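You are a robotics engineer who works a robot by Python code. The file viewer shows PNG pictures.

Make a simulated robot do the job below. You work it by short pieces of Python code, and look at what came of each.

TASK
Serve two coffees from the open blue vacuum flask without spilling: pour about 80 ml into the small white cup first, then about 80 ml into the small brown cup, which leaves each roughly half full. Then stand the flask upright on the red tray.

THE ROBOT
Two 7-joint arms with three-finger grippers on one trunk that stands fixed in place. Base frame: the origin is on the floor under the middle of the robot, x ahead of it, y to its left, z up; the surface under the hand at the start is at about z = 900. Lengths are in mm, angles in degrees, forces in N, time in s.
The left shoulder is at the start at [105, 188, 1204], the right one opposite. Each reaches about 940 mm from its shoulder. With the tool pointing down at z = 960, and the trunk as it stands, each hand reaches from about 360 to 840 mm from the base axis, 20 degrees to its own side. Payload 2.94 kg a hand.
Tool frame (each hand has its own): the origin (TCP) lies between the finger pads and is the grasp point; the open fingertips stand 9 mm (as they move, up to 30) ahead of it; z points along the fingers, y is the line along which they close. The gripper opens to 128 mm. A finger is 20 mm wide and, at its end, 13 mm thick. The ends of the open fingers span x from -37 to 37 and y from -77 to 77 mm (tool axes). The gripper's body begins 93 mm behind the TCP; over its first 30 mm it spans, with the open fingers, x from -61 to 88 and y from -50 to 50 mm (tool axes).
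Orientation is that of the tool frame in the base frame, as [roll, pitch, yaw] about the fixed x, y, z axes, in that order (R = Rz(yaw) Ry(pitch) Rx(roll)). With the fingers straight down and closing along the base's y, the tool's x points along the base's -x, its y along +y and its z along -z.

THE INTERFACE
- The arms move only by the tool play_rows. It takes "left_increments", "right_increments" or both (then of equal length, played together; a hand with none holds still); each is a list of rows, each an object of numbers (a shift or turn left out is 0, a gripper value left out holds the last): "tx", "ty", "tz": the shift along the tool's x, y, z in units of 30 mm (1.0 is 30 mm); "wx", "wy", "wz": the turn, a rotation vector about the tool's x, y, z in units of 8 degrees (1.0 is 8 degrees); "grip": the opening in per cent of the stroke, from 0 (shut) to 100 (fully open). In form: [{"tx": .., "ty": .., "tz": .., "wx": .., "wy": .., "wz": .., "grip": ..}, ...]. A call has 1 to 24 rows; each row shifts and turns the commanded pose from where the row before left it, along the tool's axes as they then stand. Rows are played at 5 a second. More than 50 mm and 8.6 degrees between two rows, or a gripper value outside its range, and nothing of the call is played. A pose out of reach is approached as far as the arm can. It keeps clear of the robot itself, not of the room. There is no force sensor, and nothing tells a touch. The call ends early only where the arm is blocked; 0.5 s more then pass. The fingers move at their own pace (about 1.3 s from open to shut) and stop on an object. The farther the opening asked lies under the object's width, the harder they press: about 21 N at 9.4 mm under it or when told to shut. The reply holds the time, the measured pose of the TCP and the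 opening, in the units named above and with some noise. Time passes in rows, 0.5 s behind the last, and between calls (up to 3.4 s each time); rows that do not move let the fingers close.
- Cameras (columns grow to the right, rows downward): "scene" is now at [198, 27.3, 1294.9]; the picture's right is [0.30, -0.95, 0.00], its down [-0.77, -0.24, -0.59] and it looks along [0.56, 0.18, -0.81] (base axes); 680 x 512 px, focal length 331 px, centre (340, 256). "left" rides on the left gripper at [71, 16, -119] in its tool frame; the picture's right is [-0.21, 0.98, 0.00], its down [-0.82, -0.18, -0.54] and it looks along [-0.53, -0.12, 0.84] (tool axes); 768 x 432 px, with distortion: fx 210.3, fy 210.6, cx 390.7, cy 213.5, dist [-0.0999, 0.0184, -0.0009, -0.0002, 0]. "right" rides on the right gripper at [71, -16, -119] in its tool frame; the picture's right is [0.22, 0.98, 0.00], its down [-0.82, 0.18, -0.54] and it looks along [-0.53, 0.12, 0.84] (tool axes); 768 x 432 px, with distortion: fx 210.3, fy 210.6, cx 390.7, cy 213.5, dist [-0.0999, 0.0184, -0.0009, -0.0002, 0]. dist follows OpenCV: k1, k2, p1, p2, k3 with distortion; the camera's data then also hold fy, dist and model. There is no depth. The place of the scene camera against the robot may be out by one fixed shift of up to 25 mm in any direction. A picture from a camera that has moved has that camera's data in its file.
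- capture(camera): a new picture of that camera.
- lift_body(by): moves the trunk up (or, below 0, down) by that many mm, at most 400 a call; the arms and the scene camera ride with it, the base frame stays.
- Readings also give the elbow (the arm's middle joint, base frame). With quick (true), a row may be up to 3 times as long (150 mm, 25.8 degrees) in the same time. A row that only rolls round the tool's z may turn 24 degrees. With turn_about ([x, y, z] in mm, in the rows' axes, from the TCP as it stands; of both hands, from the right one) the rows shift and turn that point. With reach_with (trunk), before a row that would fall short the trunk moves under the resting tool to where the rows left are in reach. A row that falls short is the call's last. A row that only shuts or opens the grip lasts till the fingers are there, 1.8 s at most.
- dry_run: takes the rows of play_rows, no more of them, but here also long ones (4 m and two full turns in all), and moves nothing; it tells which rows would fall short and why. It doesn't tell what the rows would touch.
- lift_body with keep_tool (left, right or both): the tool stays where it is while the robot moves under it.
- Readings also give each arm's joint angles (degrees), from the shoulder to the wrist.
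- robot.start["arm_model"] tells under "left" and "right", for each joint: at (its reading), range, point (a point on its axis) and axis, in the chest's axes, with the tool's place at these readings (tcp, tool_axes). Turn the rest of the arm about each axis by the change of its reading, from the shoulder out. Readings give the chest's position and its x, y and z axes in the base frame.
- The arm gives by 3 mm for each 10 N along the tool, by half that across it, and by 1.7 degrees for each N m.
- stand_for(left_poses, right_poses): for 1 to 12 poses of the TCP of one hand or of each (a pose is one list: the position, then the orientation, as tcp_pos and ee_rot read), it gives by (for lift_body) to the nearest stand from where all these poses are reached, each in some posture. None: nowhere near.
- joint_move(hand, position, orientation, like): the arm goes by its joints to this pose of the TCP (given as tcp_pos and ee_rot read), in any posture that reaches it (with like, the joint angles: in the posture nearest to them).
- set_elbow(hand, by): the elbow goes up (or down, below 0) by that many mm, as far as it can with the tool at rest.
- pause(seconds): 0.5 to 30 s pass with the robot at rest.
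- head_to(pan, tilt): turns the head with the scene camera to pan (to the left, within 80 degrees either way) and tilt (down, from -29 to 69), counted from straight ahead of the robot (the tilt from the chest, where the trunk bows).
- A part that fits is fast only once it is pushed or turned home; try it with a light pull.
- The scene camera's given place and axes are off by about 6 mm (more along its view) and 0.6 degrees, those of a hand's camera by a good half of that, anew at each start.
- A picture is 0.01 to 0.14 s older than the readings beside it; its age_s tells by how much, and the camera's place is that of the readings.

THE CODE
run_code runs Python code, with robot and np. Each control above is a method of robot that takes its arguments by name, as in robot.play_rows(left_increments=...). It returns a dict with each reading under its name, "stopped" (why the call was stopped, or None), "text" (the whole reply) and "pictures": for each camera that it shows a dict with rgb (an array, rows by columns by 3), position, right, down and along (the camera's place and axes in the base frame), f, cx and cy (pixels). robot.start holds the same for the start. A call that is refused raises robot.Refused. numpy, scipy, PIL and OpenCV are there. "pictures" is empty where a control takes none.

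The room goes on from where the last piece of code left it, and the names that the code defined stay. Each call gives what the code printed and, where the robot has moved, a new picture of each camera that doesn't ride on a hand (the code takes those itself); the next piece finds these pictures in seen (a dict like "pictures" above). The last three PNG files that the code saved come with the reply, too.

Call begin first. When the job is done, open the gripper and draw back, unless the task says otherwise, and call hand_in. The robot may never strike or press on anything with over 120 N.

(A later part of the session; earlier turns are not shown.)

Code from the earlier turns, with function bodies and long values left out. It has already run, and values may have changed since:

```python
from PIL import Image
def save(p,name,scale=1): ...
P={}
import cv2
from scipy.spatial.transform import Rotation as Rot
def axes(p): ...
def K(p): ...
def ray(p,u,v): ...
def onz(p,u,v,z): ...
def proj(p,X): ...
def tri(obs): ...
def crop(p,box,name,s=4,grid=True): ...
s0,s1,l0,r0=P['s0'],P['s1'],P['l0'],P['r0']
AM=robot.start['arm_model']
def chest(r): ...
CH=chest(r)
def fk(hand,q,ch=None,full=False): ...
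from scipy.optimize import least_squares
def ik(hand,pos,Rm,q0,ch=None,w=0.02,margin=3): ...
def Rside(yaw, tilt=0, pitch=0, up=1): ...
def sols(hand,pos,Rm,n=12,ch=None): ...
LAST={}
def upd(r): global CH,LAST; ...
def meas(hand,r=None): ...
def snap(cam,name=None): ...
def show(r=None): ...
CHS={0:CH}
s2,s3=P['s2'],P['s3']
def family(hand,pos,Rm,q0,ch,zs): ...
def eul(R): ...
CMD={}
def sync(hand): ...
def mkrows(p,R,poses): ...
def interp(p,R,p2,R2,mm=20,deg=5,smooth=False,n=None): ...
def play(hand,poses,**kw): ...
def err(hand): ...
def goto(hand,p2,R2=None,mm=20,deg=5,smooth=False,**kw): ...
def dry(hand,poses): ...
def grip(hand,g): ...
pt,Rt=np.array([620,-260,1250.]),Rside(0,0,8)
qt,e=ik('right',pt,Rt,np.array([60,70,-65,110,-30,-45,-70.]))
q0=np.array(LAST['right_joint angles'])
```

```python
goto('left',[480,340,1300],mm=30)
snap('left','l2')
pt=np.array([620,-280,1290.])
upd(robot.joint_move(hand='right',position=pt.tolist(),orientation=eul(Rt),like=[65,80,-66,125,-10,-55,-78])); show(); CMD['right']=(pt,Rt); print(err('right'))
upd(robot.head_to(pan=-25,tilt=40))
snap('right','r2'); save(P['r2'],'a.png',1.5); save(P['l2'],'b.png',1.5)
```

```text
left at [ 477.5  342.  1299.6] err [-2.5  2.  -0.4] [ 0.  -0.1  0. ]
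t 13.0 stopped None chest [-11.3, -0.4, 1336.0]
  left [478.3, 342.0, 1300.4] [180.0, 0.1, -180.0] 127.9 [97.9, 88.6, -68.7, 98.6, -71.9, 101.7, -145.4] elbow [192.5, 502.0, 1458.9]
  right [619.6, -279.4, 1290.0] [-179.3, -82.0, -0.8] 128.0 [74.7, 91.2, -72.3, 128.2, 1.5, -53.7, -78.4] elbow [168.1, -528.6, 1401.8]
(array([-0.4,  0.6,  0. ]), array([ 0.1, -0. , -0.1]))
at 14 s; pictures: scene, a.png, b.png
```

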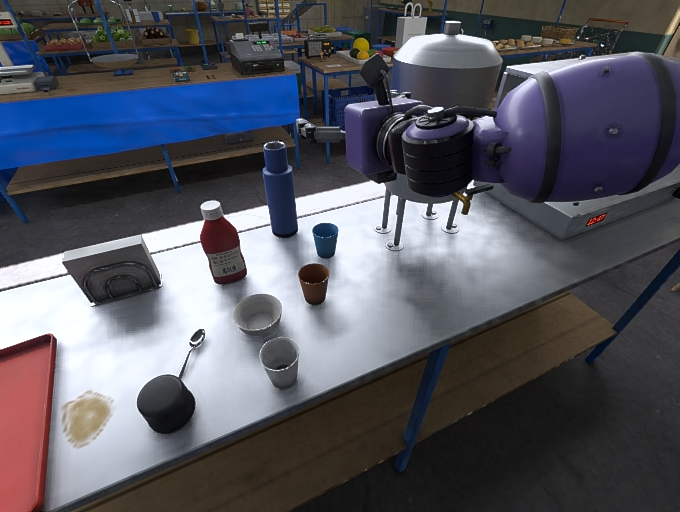

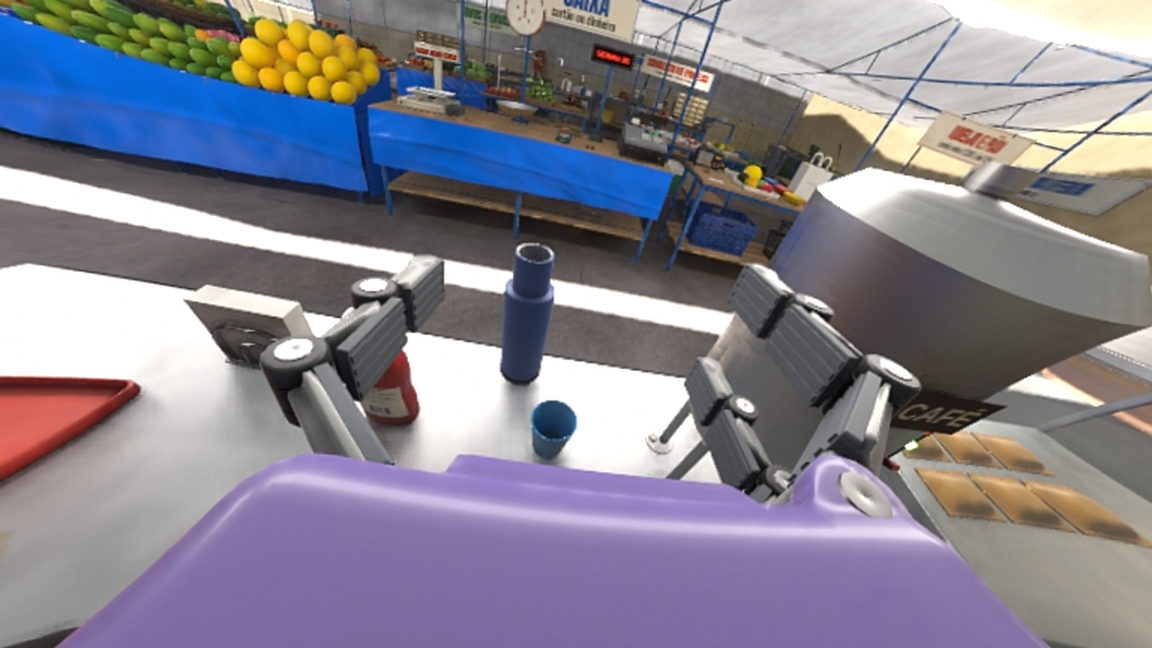

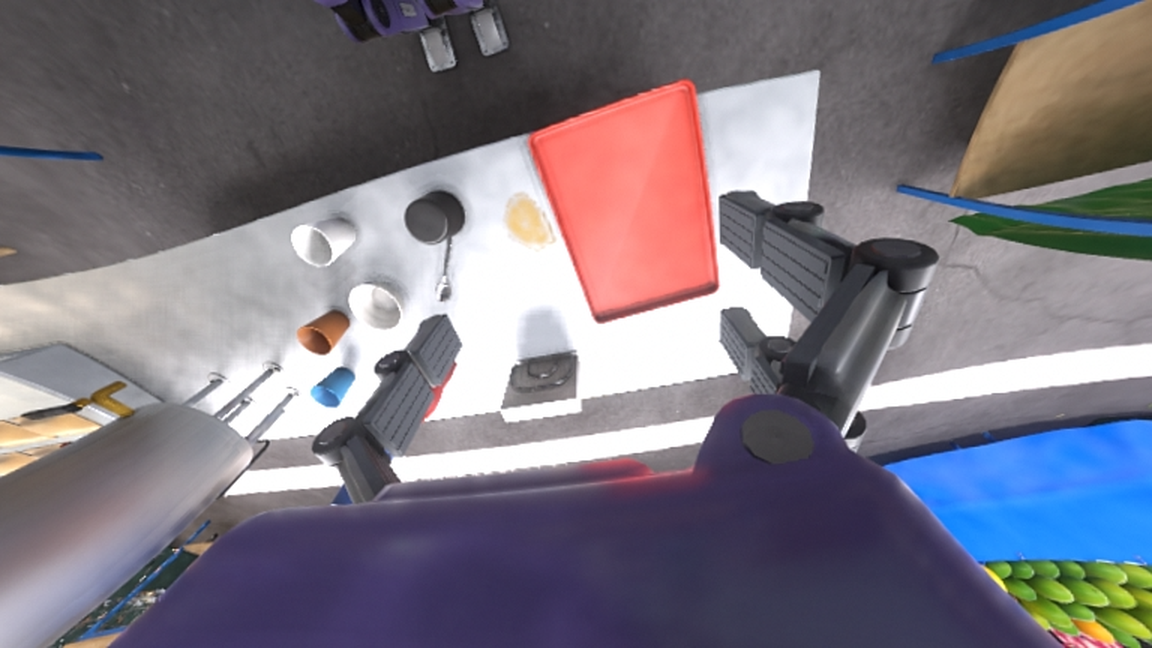

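```python
Rdown=np.diag([-1.,1,-1])
def Rl(yaw=0,lean=0,fwd=0):
    # pointing down; lean>0: fingers lean toward -y; fwd>0: toward +x
    return Rot.from_euler('z',yaw,degrees=True).as_matrix()@Rot.from_euler('x',-lean,degrees=True).as_matrix()@Rot.from_euler('y',-fwd,degrees=True).as_matrix()@Rdown
print(Rl(0,20)[:,2]*100)
goto('left',[500,150,1200],Rl(0,10),mm=30)
goto('left',[490,0,1080],Rl(0,20),mm=25)
snap('left','l3')
goto('left',[500,-90,1070],Rl(0,20),mm=25)
snap('left','l4'); show()
save(P['l3'],'a.png',1.5); save(P['l4'],'b.png',1.5)
```

```text
[  0.  -34.2 -94. ]
left at [ 499.7  150.5 1200.7] err [-0.3  0.5  0.7] [0.1 0.  0.1]
left at [ 489.4   -0.4 1082. ] err [-0.6 -0.4  2. ] [ 0.1 -0.1  0. ]
left at [ 497.5  -89.8 1071.8] err [-2.5  0.2  1.8] [ 0.3 -0.2  0. ]
t 19.3 stopped None chest [-10.2, -0.2, 1337.1]
  left [497.5, -89.8, 1071.8] [-160.3, 0.2, 180.0] 127.9 [88.3, 40.6, -76.5, 97.3, -87.8, 65.1, -106.8] elbow [377.9, 305.9, 1332.2]
  right [619.9, -279.1, 1289.9] [-179.6, -82.0, -0.6] 128.0 [76.6, 91.2, -74.8, 128.1, 1.1, -53.7, -77.5] elbow [170.4, -526.5, 1406.3]
at 19 s; pictures: scene, a.png, b.png
```

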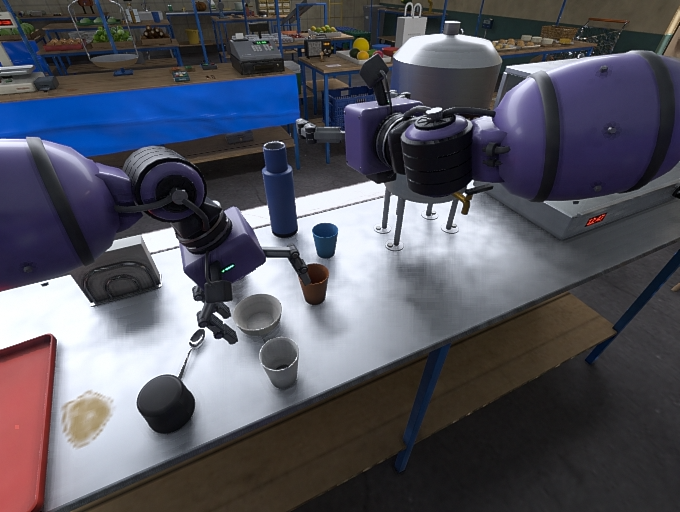

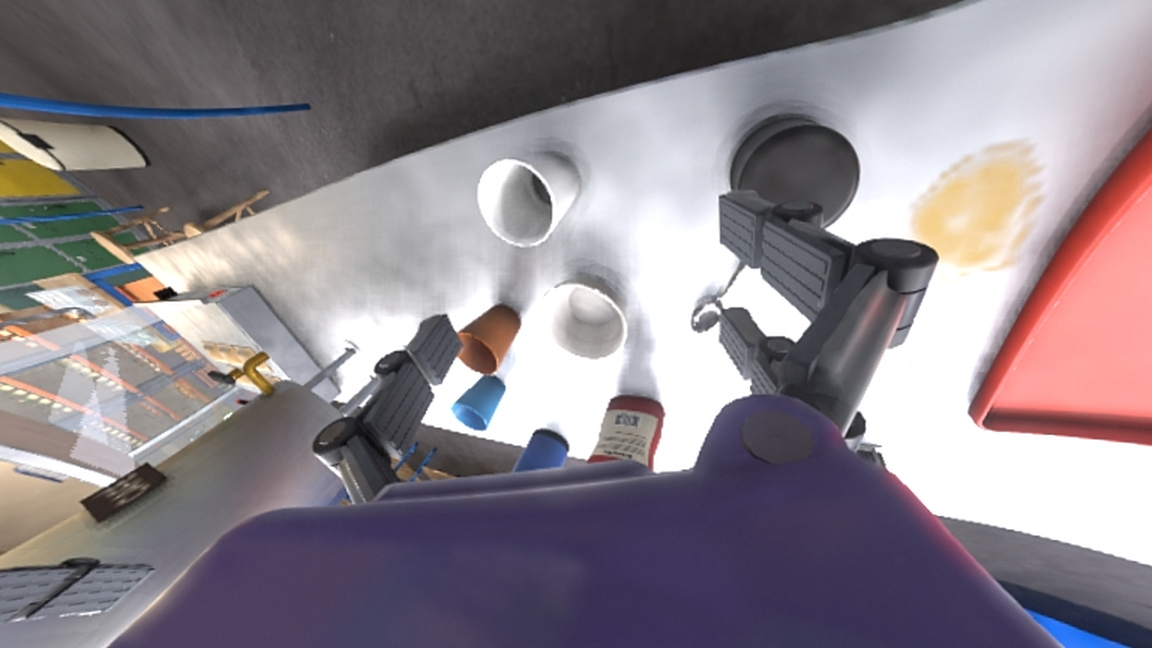

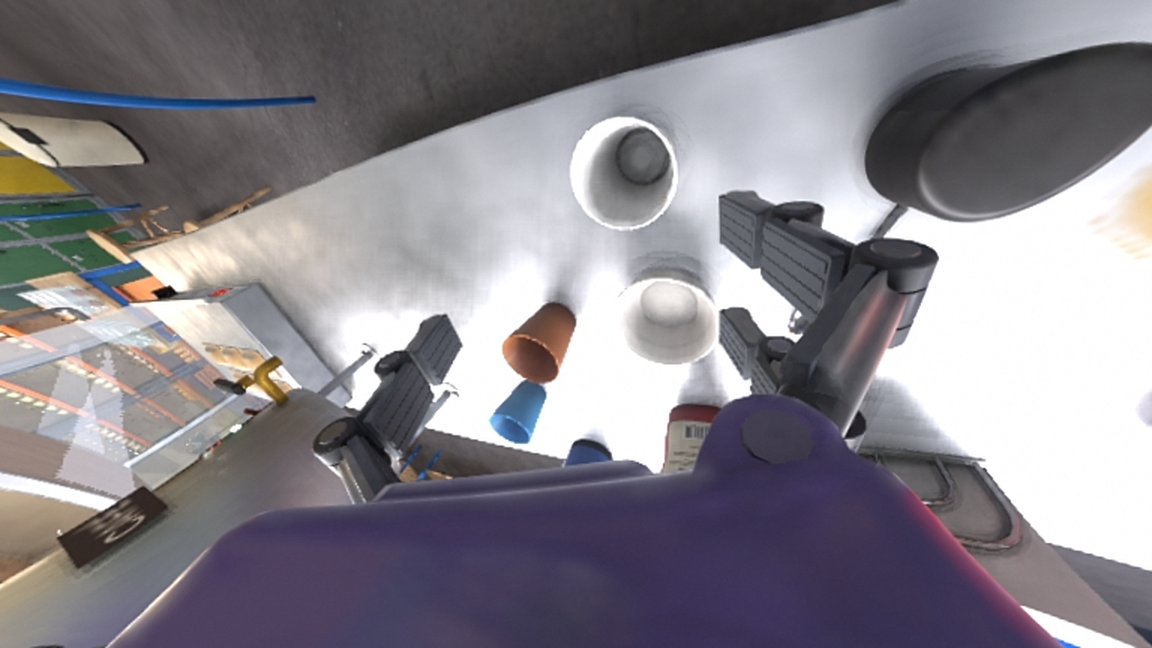

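```python
goto('left',[610,-130,1085],Rl(-15,28),mm=25)
snap('left','l5')
goto('left',[620,-225,1070],Rl(-20,28),mm=25)
snap('left','l6'); show()
save(P['l5'],'a.png',1.5); save(P['l6'],'b.png',1.5)
```

```text
left at [ 608.6 -130.4 1086.3] err [-1.4 -0.4  1.3] [-0.2  0.1 -0.4]
left at [ 619.4 -225.7 1071.2] err [-0.6 -0.7  1.2] [-0.1  0.   0.1]
t 22.2 stopped None chest [-9.2, -0.5, 1335.8]
  left [619.4, -225.7, 1071.2] [-151.9, 0.0, 160.1] 127.9 [96.8, 0.8, -69.1, 18.3, -69.5, 78.2, -167.9] elbow [370.4, 53.2, 1312.4]
  right [619.8, -279.0, 1290.1] [-179.7, -82.1, -0.4] 128.0 [76.8, 91.5, -74.6, 128.3, 1.2, -53.8, -77.6] elbow [170.4, -526.5, 1406.3]
at 22 s; pictures: scene, a.png, b.png
```

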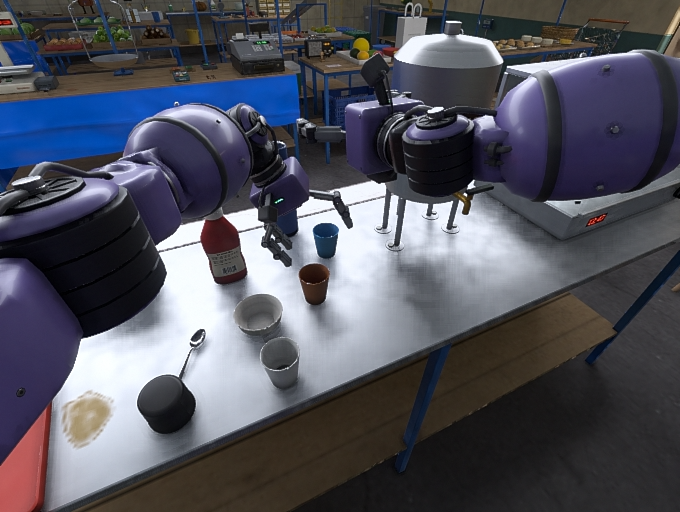

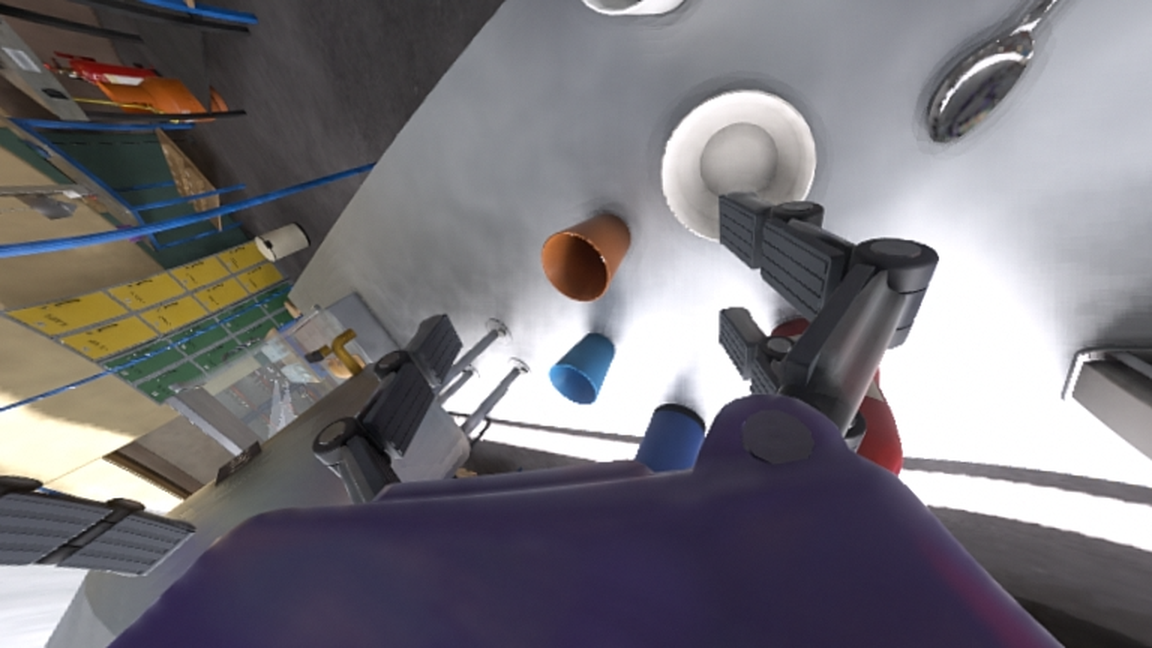

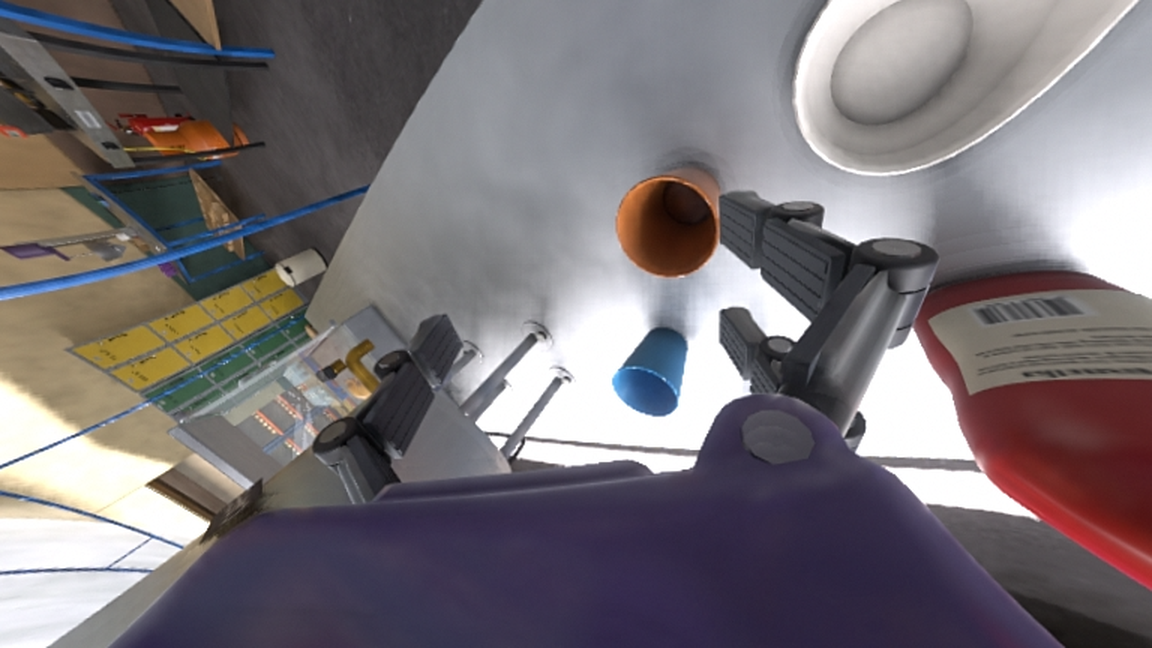

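```python
goto('left',[560,-60,1130],Rl(-5,25),mm=30)
goto('left',[500,200,1200],Rl(0,15),mm=30)
def sheet(items,name,s=6,half=50,cols=3,gamma=1,ov=None):
    from PIL import ImageDraw
    W=2*half*s; rows=(len(items)+cols-1)//cols
    S=Image.new('RGB',(W*min(cols,len(items)),W*rows))
    for i,(n,X) in enumerate(items):
        p=P[n]; u,v=proj(p,np.array(X,float))[0].round().astype(int); box=(u-half,v-half,u+half,v+half)
        rgb=(255*(p['rgb']/255.)**gamma).astype(np.uint8)
        im=Image.fromarray(rgb).crop(box).resize((W,W),Image.BICUBIC); d=ImageDraw.Draw(im)
        for uu in range((box[0]//10+1)*10,box[2],10):
            x=(uu-box[0]+.5)*s; d.line([x,0,x,6],fill='red'); d.text((x-8,7),str(uu),fill='red')
        for vv in range((box[1]//10+1)*10,box[3],10):
            y=(vv-box[1]+.5)*s; d.line([0,y,6,y],fill='red'); d.text((8,y-5),str(vv),fill='red')
        d.text((W-60,W-14),n,fill='red')
        for C in (ov(n) if callable(ov) else ov or []):
            for a,b in proj(p,C):
                x,y=(a-box[0]+.5)*s,(b-box[1]+.5)*s; d.ellipse([x-1,y-1,x+1,y+1],fill='lime')
        S.paste(im,((i%cols)*W,(i//cols)*W))
    S.save(name)
def circ(x,y,z,r,n=36):
    a=np.arange(n)*2*np.pi/n; return np.c_[x+r*np.cos(a),y+r*np.sin(a),np.full(n,z)]
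sheet([(n,[459,-93,950]) for n in('l3','l4','l2','r0','s1','s0')],'a.png',s=5)
sheet([(n,[614,-218,950]) for n in('l4','l5','l6','r0','s1','s2')],'b.png',s=5,gamma=.7)
```

```text
left at [ 558.4  -59.3 1130.4] err [-1.6  0.7  0.4] [-0.1 -0.1 -0. ]
left at [ 498.6  199.8 1198.3] err [-1.4 -0.2 -1.7] [-0.3 -0.3  0.1]
at 27 s; pictures: scene, a.png, b.png
```

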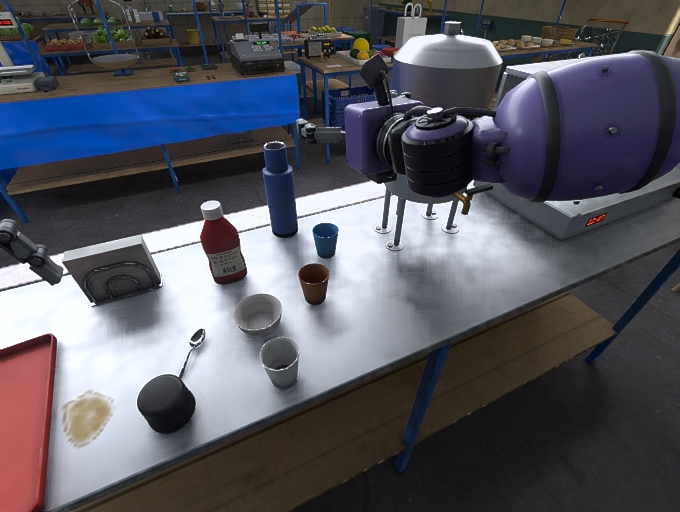

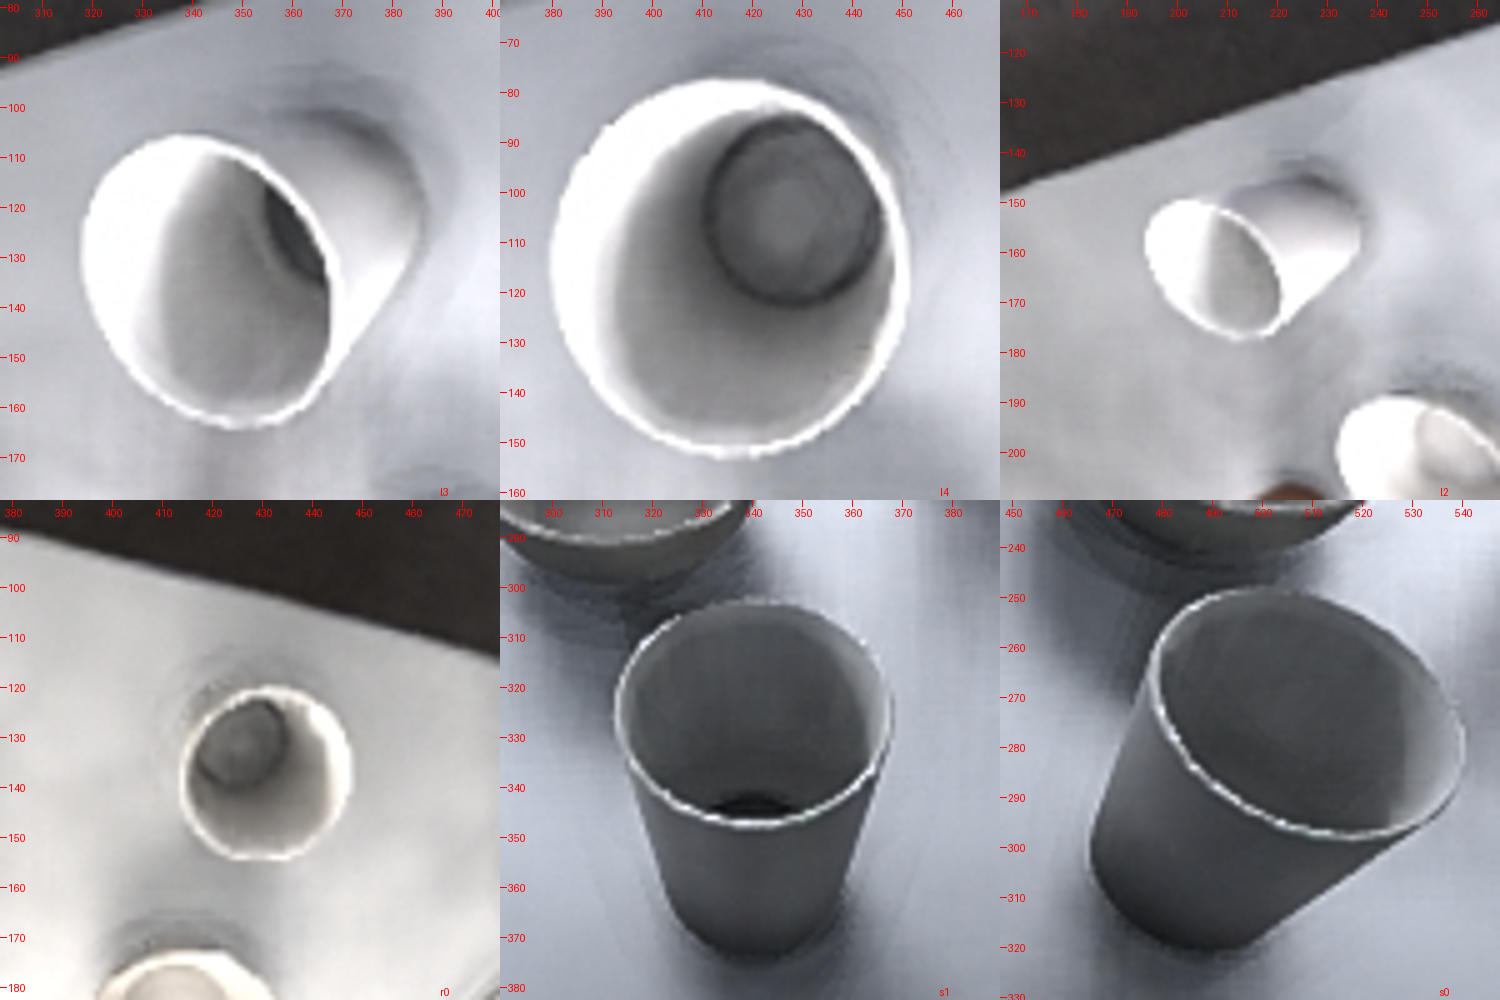

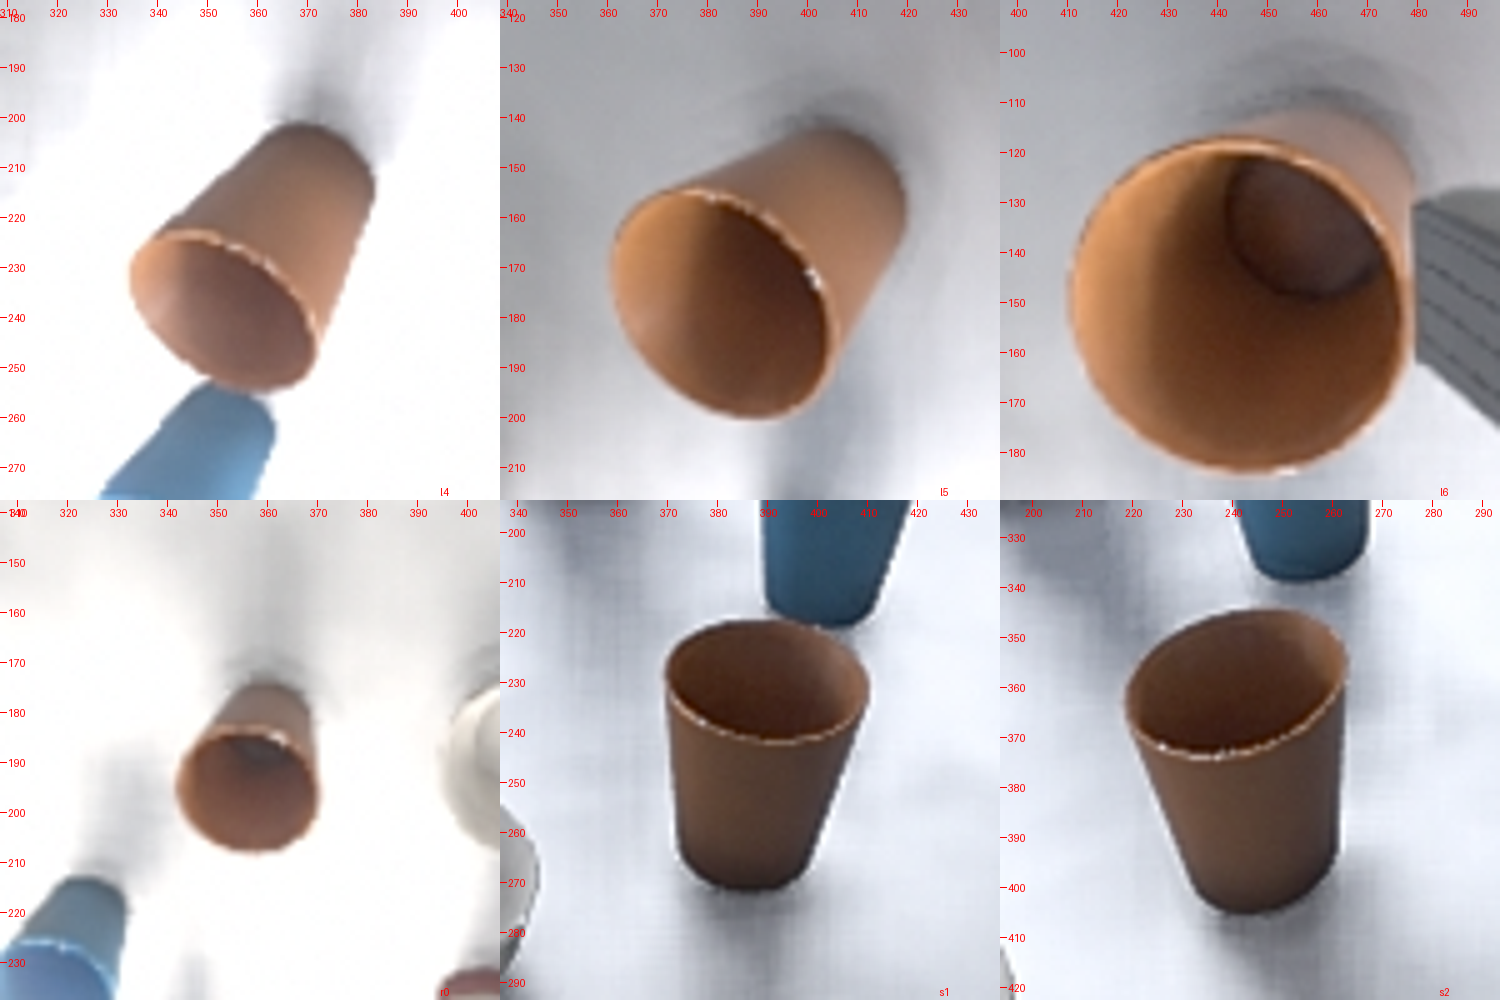

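```python
def unsheet(n,X,pts,s=5,half=50):
    u,v=proj(P[n],np.array(X,float))[0].round().astype(int); W=2*half*s
    return [(u-half+(x%W)/s-.5,v-half+(y%W)/s-.5) for x,y in pts]
XW,XB=[459,-93,950],[614,-218,950]
OBS=[]
def add(n,X,c,pts,**k): OBS.append((n,c,np.array(unsheet(n,X,pts,**k))))
add('l3',XW,'wr',[(82,255),(100,178),(185,136),(260,165),(325,240),(343,310),(310,400),(245,429),(160,400),(100,325)])
add('l4',XW,'wr',[(551,265),(590,145),(660,92),(730,78),(810,100),(880,175),(909,275),(885,365),(820,435),(735,459),(640,435),(572,350)])
add('l4',XW,'wi',[(703,210),(730,140),(790,114),(885,205),(860,275),(795,308),(730,280)])
add('l3',XW,'wi',[(266,190),(272,225),(295,265),(322,286)])
add('s1',XW,'wi',[(715,803),(755,792),(795,803)])
add('l2',XW,'wr',[(1145,240),(1160,207),(1190,199),(1240,213),(1275,255),(1283,305),(1245,340),(1195,325),(1158,283)])
add('r0',XW,'wr',[(181,780),(205,718),(270,686),(330,708),(353,765),(328,832),(260,861),(200,835)])
add('s1',XW,'wr',[(615,712),(655,632),(755,597),(850,632),(893,715),(850,797),(755,828),(655,795)])
add('s1',XW,'wb',[(670,900),(700,945),(755,962),(810,943),(840,900)])
add('s0',XW,'wr',[(1148,670),(1185,605),(1260,586),(1370,615),(1445,685),(1466,745),(1430,815),(1345,840),(1250,815),(1175,745)])
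add('s0',XW,'wb',[(1090,850),(1110,905),(1160,942),(1205,950),(1245,942)])
add('l4',XB,'br',[(129,275),(145,243),(190,229),(255,250),(305,300),(319,345),(300,383),(260,393),(195,372),(145,325)])
add('l4',XB,'bb',[(275,130),(305,122),(345,138),(372,175)])
add('l5',XB,'br',[(609,270),(630,210),(690,188),(760,210),(820,275),(835,335),(810,400),(755,419),(680,395),(625,335)])
add('l5',XB,'bb',[(800,133),(835,128),(880,150),(906,200)])
add('l6',XB,'br',[(1068,290),(1105,190),(1165,148),(1230,135),(1320,160),(1390,235),(1409,315),(1385,405),(1320,460),(1245,474),(1160,450),(1090,380)])
add('l6',XB,'bi',[(1240,160),(1226,205),(1245,260),(1310,298),(1360,285),(1385,265)])
add('r0',XB,'br',[(176,785),(200,742),(255,726),(300,745),(320,795),(300,838),(255,853),(200,835)])
add('s1',XB,'br',[(665,670),(700,632),(760,619),(835,640),(870,690),(840,730),(780,745),(700,722)])
add('s1',XB,'bb',[(680,858),(705,882),(750,891),(795,880)])
add('s2',XB,'br',[(1125,700),(1165,645),(1260,608),(1325,622),(1348,660),(1300,728),(1205,760),(1145,742)])
add('s2',XB,'bb',[(1195,880),(1215,905),(1245,913),(1300,897),(1332,862)])
XF=[892,-236,1035]
sheet([(n,XF) for n in('s1','s3','r2')],'a.png',s=4,half=75,gamma=.7)
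sheet([(n,[740,-298,950]) for n in('l4','l5','l6','r2','s1','r0')],'b.png',s=5,gamma=.8)
```

```text
at 27 s; pictures: a.png, b.png
```

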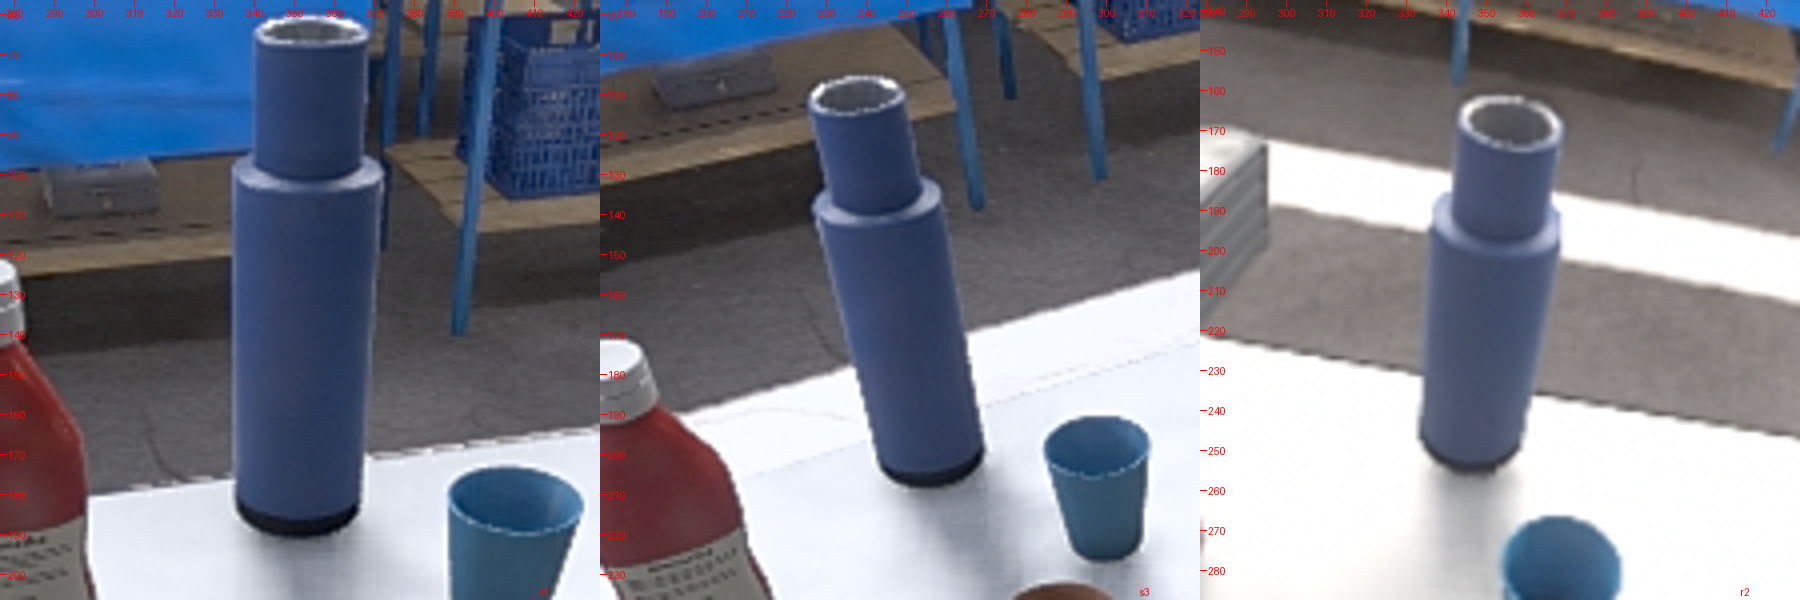

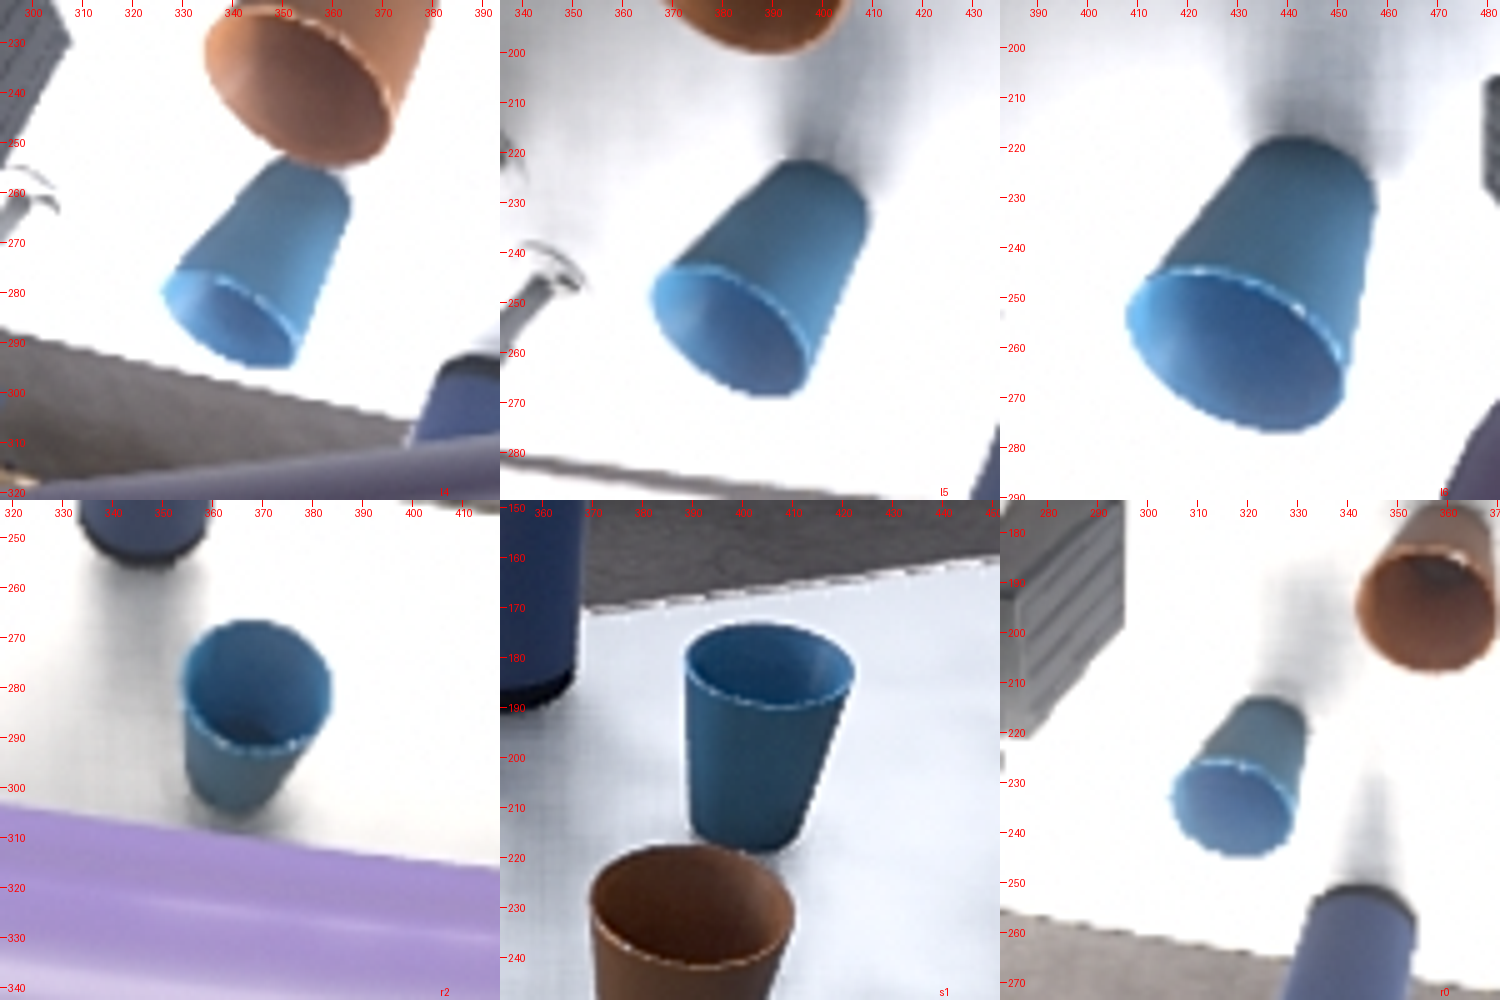

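```python
XU=[740,-298,950]; kf=dict(s=4,half=75)
add('s1',XF,'fr',[(255,32),(280,19),(312,15),(350,21),(369,34),(345,44),(310,46),(275,42)],**kf)
add('s3',XF,'fr',[(808,101),(825,82),(860,75),(893,80),(906,93),(885,110),(850,117),(820,113)],**kf)
add('r2',XF,'fr',[(1459,118),(1475,100),(1505,95),(1545,106),(1564,130),(1550,148),(1515,152),(1475,140)],**kf)
add('s1',XF,'fb',[(239,518),(262,533),(298,538),(335,532),(358,516)],**kf)
add('s3',XF,'fb',[(882,472),(900,485),(930,488),(962,482),(983,464)],**kf)
add('r2',XF,'fb',[(1422,445),(1440,465),(1470,473),(1500,468),(1520,450)],**kf)
add('r0',XU,'fb',[(1315,895),(1335,885),(1365,884),(1395,893),(1414,912)])
add('s1',XF,'fs',[(232,175),(260,190),(305,194),(350,190),(382,177)],**kf)
add('s3',XF,'fs',[(814,212),(840,226),(880,226),(920,214),(943,196)],**kf)
add('r2',XF,'fs',[(1432,218),(1455,245),(1495,258),(1535,252),(1560,228)],**kf)
add('l4',XU,'ur',[(162,290),(180,269),(220,274),(270,305),(297,345),(280,368),(230,357),(185,325)])
add('l5',XU,'ur',[(651,295),(675,266),(720,268),(775,305),(808,355),(800,388),(770,398),(710,375),(665,330)])
add('l6',XU,'ur',[(1126,315),(1150,277),(1200,267),(1280,287),(1335,340),(1343,395),(1290,432),(1210,418),(1145,365)])
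add('r2',XU,'ur',[(182,680),(205,635),(255,619),(310,642),(333,692),(310,738),(260,755),(205,732)])
add('s1',XU,'ur',[(685,660),(710,633),(762,623),(825,640),(855,672),(830,700),(780,709),(715,693)])
add('r0',XU,'ur',[(1171,798),(1190,767),(1235,759),(1275,775),(1296,812),(1280,845),(1243,858),(1190,838)])
add('l6',XU,'ub',[(1260,145),(1297,136),(1340,148),(1372,182)])
add('s1',XU,'ub',[(695,830),(720,848),(760,853),(795,840)])
CAL={'l':np.zeros(6),'r':np.zeros(6),'s':np.zeros(9)}
def cal(p,c,kind):
    A=axes(p); U,_,Vt=np.linalg.svd(A); A=U@Vt
    q=dict(p); pos=np.array(p['position'])+A@c[:3]
    if kind=='s': pos=pos+c[6:9]
    A=A@Rot.from_rotvec(np.radians(c[3:6])).as_matrix()
    q.update(position=pos,right=A[:,0],down=A[:,1],along=A[:,2]); return q
def C(n): return cal(P[n],CAL[n[0]],n[0])
def camrays(p,uv):
    uv=np.asarray(uv,float)
    if 'dist' in p: xy=cv2.undistortPointsIter(uv[:,None,:],K(p),np.array(p['dist'],float),None,None,(3,100,1e-9))[:,0]
    else: xy=(uv-[p['cx'],p['cy']])/p['f']
    return np.c_[xy,np.ones(len(xy))]
def circres(p,uv,cc):
    # pixel distance of points from projected horizontal circle
    D=camrays(p,uv)@axes(p).T; o=np.array(p['position']); X=o+D*((cc[2]-o[2])/D[:,2])[:,None]
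    a=np.arctan2(X[:,1]-cc[1],X[:,0]-cc[0])
    f=lambda a:proj(p,np.c_[cc[0]+cc[3]*np.cos(a),cc[1]+cc[3]*np.sin(a),np.full(len(a),cc[2])])
    for _ in range(2):
        A=f(a);T=(f(a+1e-3)-A)/1e-3; a=a+np.clip(((uv-A)*T).sum(1)/(T*T).sum(1),-.3,.3)
    A=f(a);T=f(a+1e-3)-A;T/=np.linalg.norm(T,axis=1)[:,None]
    return (uv-A)[:,0]*T[:,1]-(uv-A)[:,1]*T[:,0]
names=['zt','wx','wy','wz','wr','wbr','wiz','wir','bx','by','bz','br','bbr','biz','bir','ux','uy','uz','ur','ubr','fx','fy','fz','fr','fbr','fsz','fsr']
g0=[903,459,-93,978,33,23,908,21,614,-218,978,33,23,908,21,740,-298,980,33,23,892,-236,1162,27,36,1100,37]
def circles(g):
    return dict(wr=[g['wx'],g['wy'],g['wz'],g['wr']],wb=[g['wx'],g['wy'],g['zt'],g['wbr']],wi=[g['wx'],g['wy'],g['wiz'],g['wir']],
      br=[g['bx'],g['by'],g['bz'],g['br']],bb=[g['bx'],g['by'],g['zt'],g['bbr']],bi=[g['bx'],g['by'],g['biz'],g['bir']],
      ur=[g['ux'],g['uy'],g['uz'],g['ur']],ub=[g['ux'],g['uy'],g['zt'],g['ubr']],
      fr=[g['fx'],g['fy'],g['fz'],g['fr']],fb=[g['fx'],g['fy'],g['zt'],g['fbr']],fs=[g['fx'],g['fy'],g['fsz'],g['fsr']])
def bundle(g0):
    views=sorted({o[0] for o in OBS}); N=len(names)
    def f(x,det=False):
        g=dict(zip(names,x[:N])); cs=circles(g); c={'l':x[N:N+6],'r':x[N+6:N+12],'s':x[N+12:N+21]}
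        pv=x[N+21:].reshape(-1,3)
        cams={n:cal(P[n],c[n[0]]+np.r_[0,0,0,pv[i],np.zeros(len(c[n[0]])-6)],n[0]) for i,n in enumerate(views)}
        res=[circres(cams[n],uv,cs[k])/0.4 for n,k,uv in OBS]
        if det: return g,c,res
        return np.concatenate(res+[c['l']/[2.5,2.5,3,.3,.3,.3],c['r']/[2.5,2.5,3,.3,.3,.3],c['s']/[4,4,6,.5,.5,.5,12,12,12],pv.ravel()/.1,[(g['wiz']-g['biz'])/1,(g['wir']-g['bir'])/.5]])
    s=least_squares(f,np.r_[g0,np.zeros(21+3*len(views))],loss='soft_l1',max_nfev=30)
    g,c,res=f(s.x,True); sd=np.sqrt(np.diag(np.linalg.inv(s.jac.T@s.jac)))
    print({k:(round(float(v),1),round(float(e),1)) for (k,v),e in zip(g.items(),sd)})
    print({k:np.round(v,2).tolist() for k,v in c.items()}); print([(o[0],o[1],round(float(r.std()*.4),2)) for o,r in zip(OBS,res)])
    return g,c
G,CAL=bundle(g0)
```

```text
{'zt': (898.1, 2.9), 'wx': (461.1, 1.4), 'wy': (-87.0, 1.1), 'wz': (974.9, 2.7), 'wr': (34.0, 0.2), 'wbr': (24.7, 0.5), 'wiz': (902.4, 3.2), 'wir': (22.0, 0.3), 'bx': (621.6, 1.6), 'by': (-212.6, 0.7), 'bz': (974.3, 2.5), 'br': (33.4, 0.2), 'bbr': (23.0, 0.4), 'biz': (901.9, 3.3), 'bir': (21.6, 0.4), 'ux': (759.7, 2.1), 'uy': (-298.5, 0.8), 'uz': (973.4, 2.7), 'ur': (33.1, 0.2), 'ubr': (23.4, 0.7), 'fx': (905.1, 3.0), 'fy': (-229.8, 0.8), 'fz': (1151.4, 2.0), 'fr': (27.9, 0.4), 'fbr': (37.6, 0.8), 'fsz': (1090.0, 2.3), 'fsr': (38.5, 0.8)}
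{'l': [5.55, -1.77, -1.17, -0.44, 0.01, 0.13], 'r': [-0.4, -0.27, -0.9, -0.02, 0.43, -0.0], 's': [-2.3, -1.24, 3.89, -0.49, -0.08, -0.34, 10.79, 1.55, -5.83]}
[('l3', 'wr', 0.26), ('l4', 'wr', 0.31), ('l4', 'wi', 0.44), ('l3', 'wi', 0.31), ('s1', 'wi', 0.2), ('l2', 'wr', 0.4), ('r0', 'wr', 0.13), ('s1', 'wr', 0.17), ('s1', 'wb', 0.49), ('s0', 'wr', 0.27), ('s0', 'wb', 0.3), ('l4', 'br', 0.31), ('l4', 'bb', 0.14), ('l5', 'br', 0.17), ('l5', 'bb', 0.09), ('l6', 'br', 0.21), ('l6', 'bi', 0.21), ('r0', 'br', 0.3), ('s1', 'br', 0.18), ('s1', 'bb', 0.34), ('s2', 'br', 0.42), ('s2', 'bb', 0.11), ('s1', 'fr', 0.27), ('s3', 'fr', 0.24), ('r2', 'fr', 0.26), ('s1', 'fb', 0.14), ('s3', 'fb', 0.15), ('r2', 'fb', 0.13), ('r0', 'fb', 0.19), ('s1', 'fs', 0.21), ('s3', 'fs', 0.34), ('r2', 'fs', 0.57), ('l4', 'ur', 0.24), ('l5', 'ur', 0.23), ('l6', 'ur', 0.32), ('r2', 'ur', 0.12), ('s1', 'ur', 0.17), ('r0', 'ur', 0.28), ('l6', 'ub', 0.14), ('s1', 'ub', 0.06)]
at 27 s; pictures: none, as the robot has not moved
```

```python
Rg=Rside(0,0,8)
goto('right',[740,-235,1170],Rg,mm=25)
upd(robot.lift_body(by=-85,keep_tool='both')); show(); print(err('right'),err('left'))
snap('right','r3'); snap('scene','s4')
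save(P['r3'],'a.png',1.5)
# ketchup outline
for n,u,v in [('s1',301,222),('s1',297,168),('s1',262,226),('s1',251,168)]:
    o,d=ray(C(n),u,v); print('ketchup edge',o+d*(775-o[0])/d[0])
```

```text
right at [ 739.  -234.3 1169.7] err [-1.   0.7 -0.3] [ 0.  -0.2 -0.1]
t 30.8 stopped None chest [41.3, -0.7, 1251.0]
  left [498.8, 199.6, 1198.5] [-165.0, 0.1, -180.0] 127.9 [103.8, 87.9, -55.4, 110.8, -62.8, 91.6, -127.4] elbow [270.3, 497.3, 1341.6]
  right [737.9, -234.7, 1171.8] [-179.4, -82.1, -0.5] 128.0 [87.0, 81.4, -69.1, 116.8, 0.6, -55.7, -82.7] elbow [296.8, -494.3, 1265.6]
(array([-2.1,  0.3,  1.8]), array([ 0.1, -0.1,  0.1])) (array([-1.2, -0.4, -1.5]), array([-0. , -0.1,  0. ]))
ketchup edge [775.  -86.5 901.8]
ketchup edge [ 775.   -88.5 1021.9]
ketchup edge [775.   -8.5 906.4]
ketchup edge [ 775.    -9.1 1032.1]
at 31 s; pictures: scene, a.png
```

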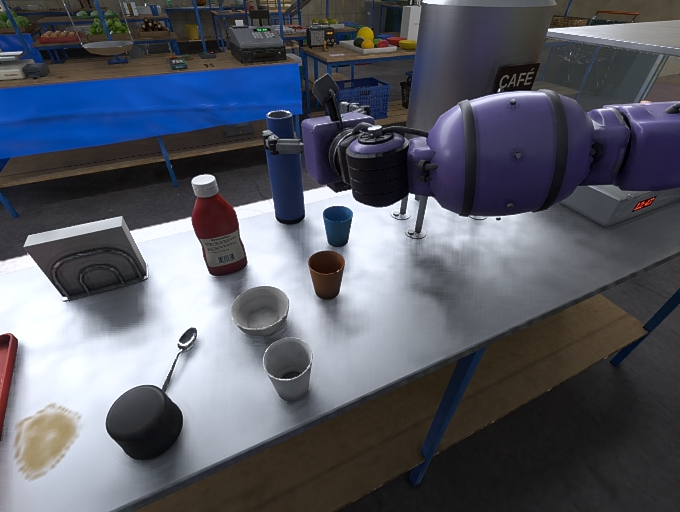

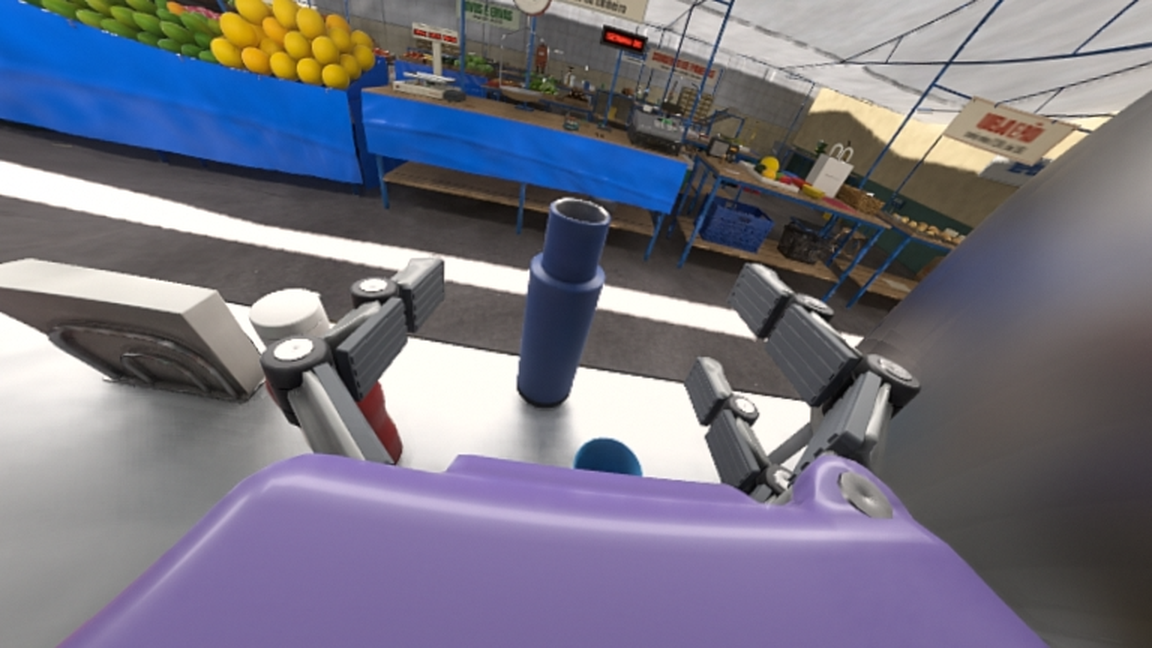

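```python
goto('right',[815,-231,1110],mm=20)
goto('right',[835,-230,1046],mm=15)
show()
snap('right','r4'); snap('left','l7')
def fov(n):
    return [circ(G['fx'],G['fy'],G['fz'],G['fr']),circ(G['fx'],G['fy'],G['fsz'],G['fsr']),circ(G['fx'],G['fy'],G['zt'],G['fbr'])]
save(P['r4'],'a.png',2); save(P['l7'],'b.png',1.5)
sheet([('r3',[905,-230,1080])],'c.png',s=5,half=100,gamma=.7,ov=fov)
```

```text
right at [ 811.5 -231.  1108.8] err [-3.5  0.  -1.2] [ 0.1 -0.   0.2]
right at [ 832.7 -230.3 1047.2] err [-2.3 -0.3  1.2] [ 0.1 -0.1  0.1]
t 33.8 stopped None chest [41.4, 0.5, 1247.7]
  left [498.6, 199.6, 1198.5] [-165.0, 0.1, -180.0] 127.9 [104.3, 88.0, -55.1, 110.7, -62.5, 92.1, -127.2] elbow [273.5, 495.8, 1338.7]
  right [832.7, -230.3, 1047.2] [-179.3, -82.1, -0.6] 128.0 [81.3, 64.0, -71.0, 90.1, -15.1, -45.1, -74.8] elbow [350.9, -435.5, 1177.2]
at 34 s; pictures: scene, a.png, b.png, c.png
```

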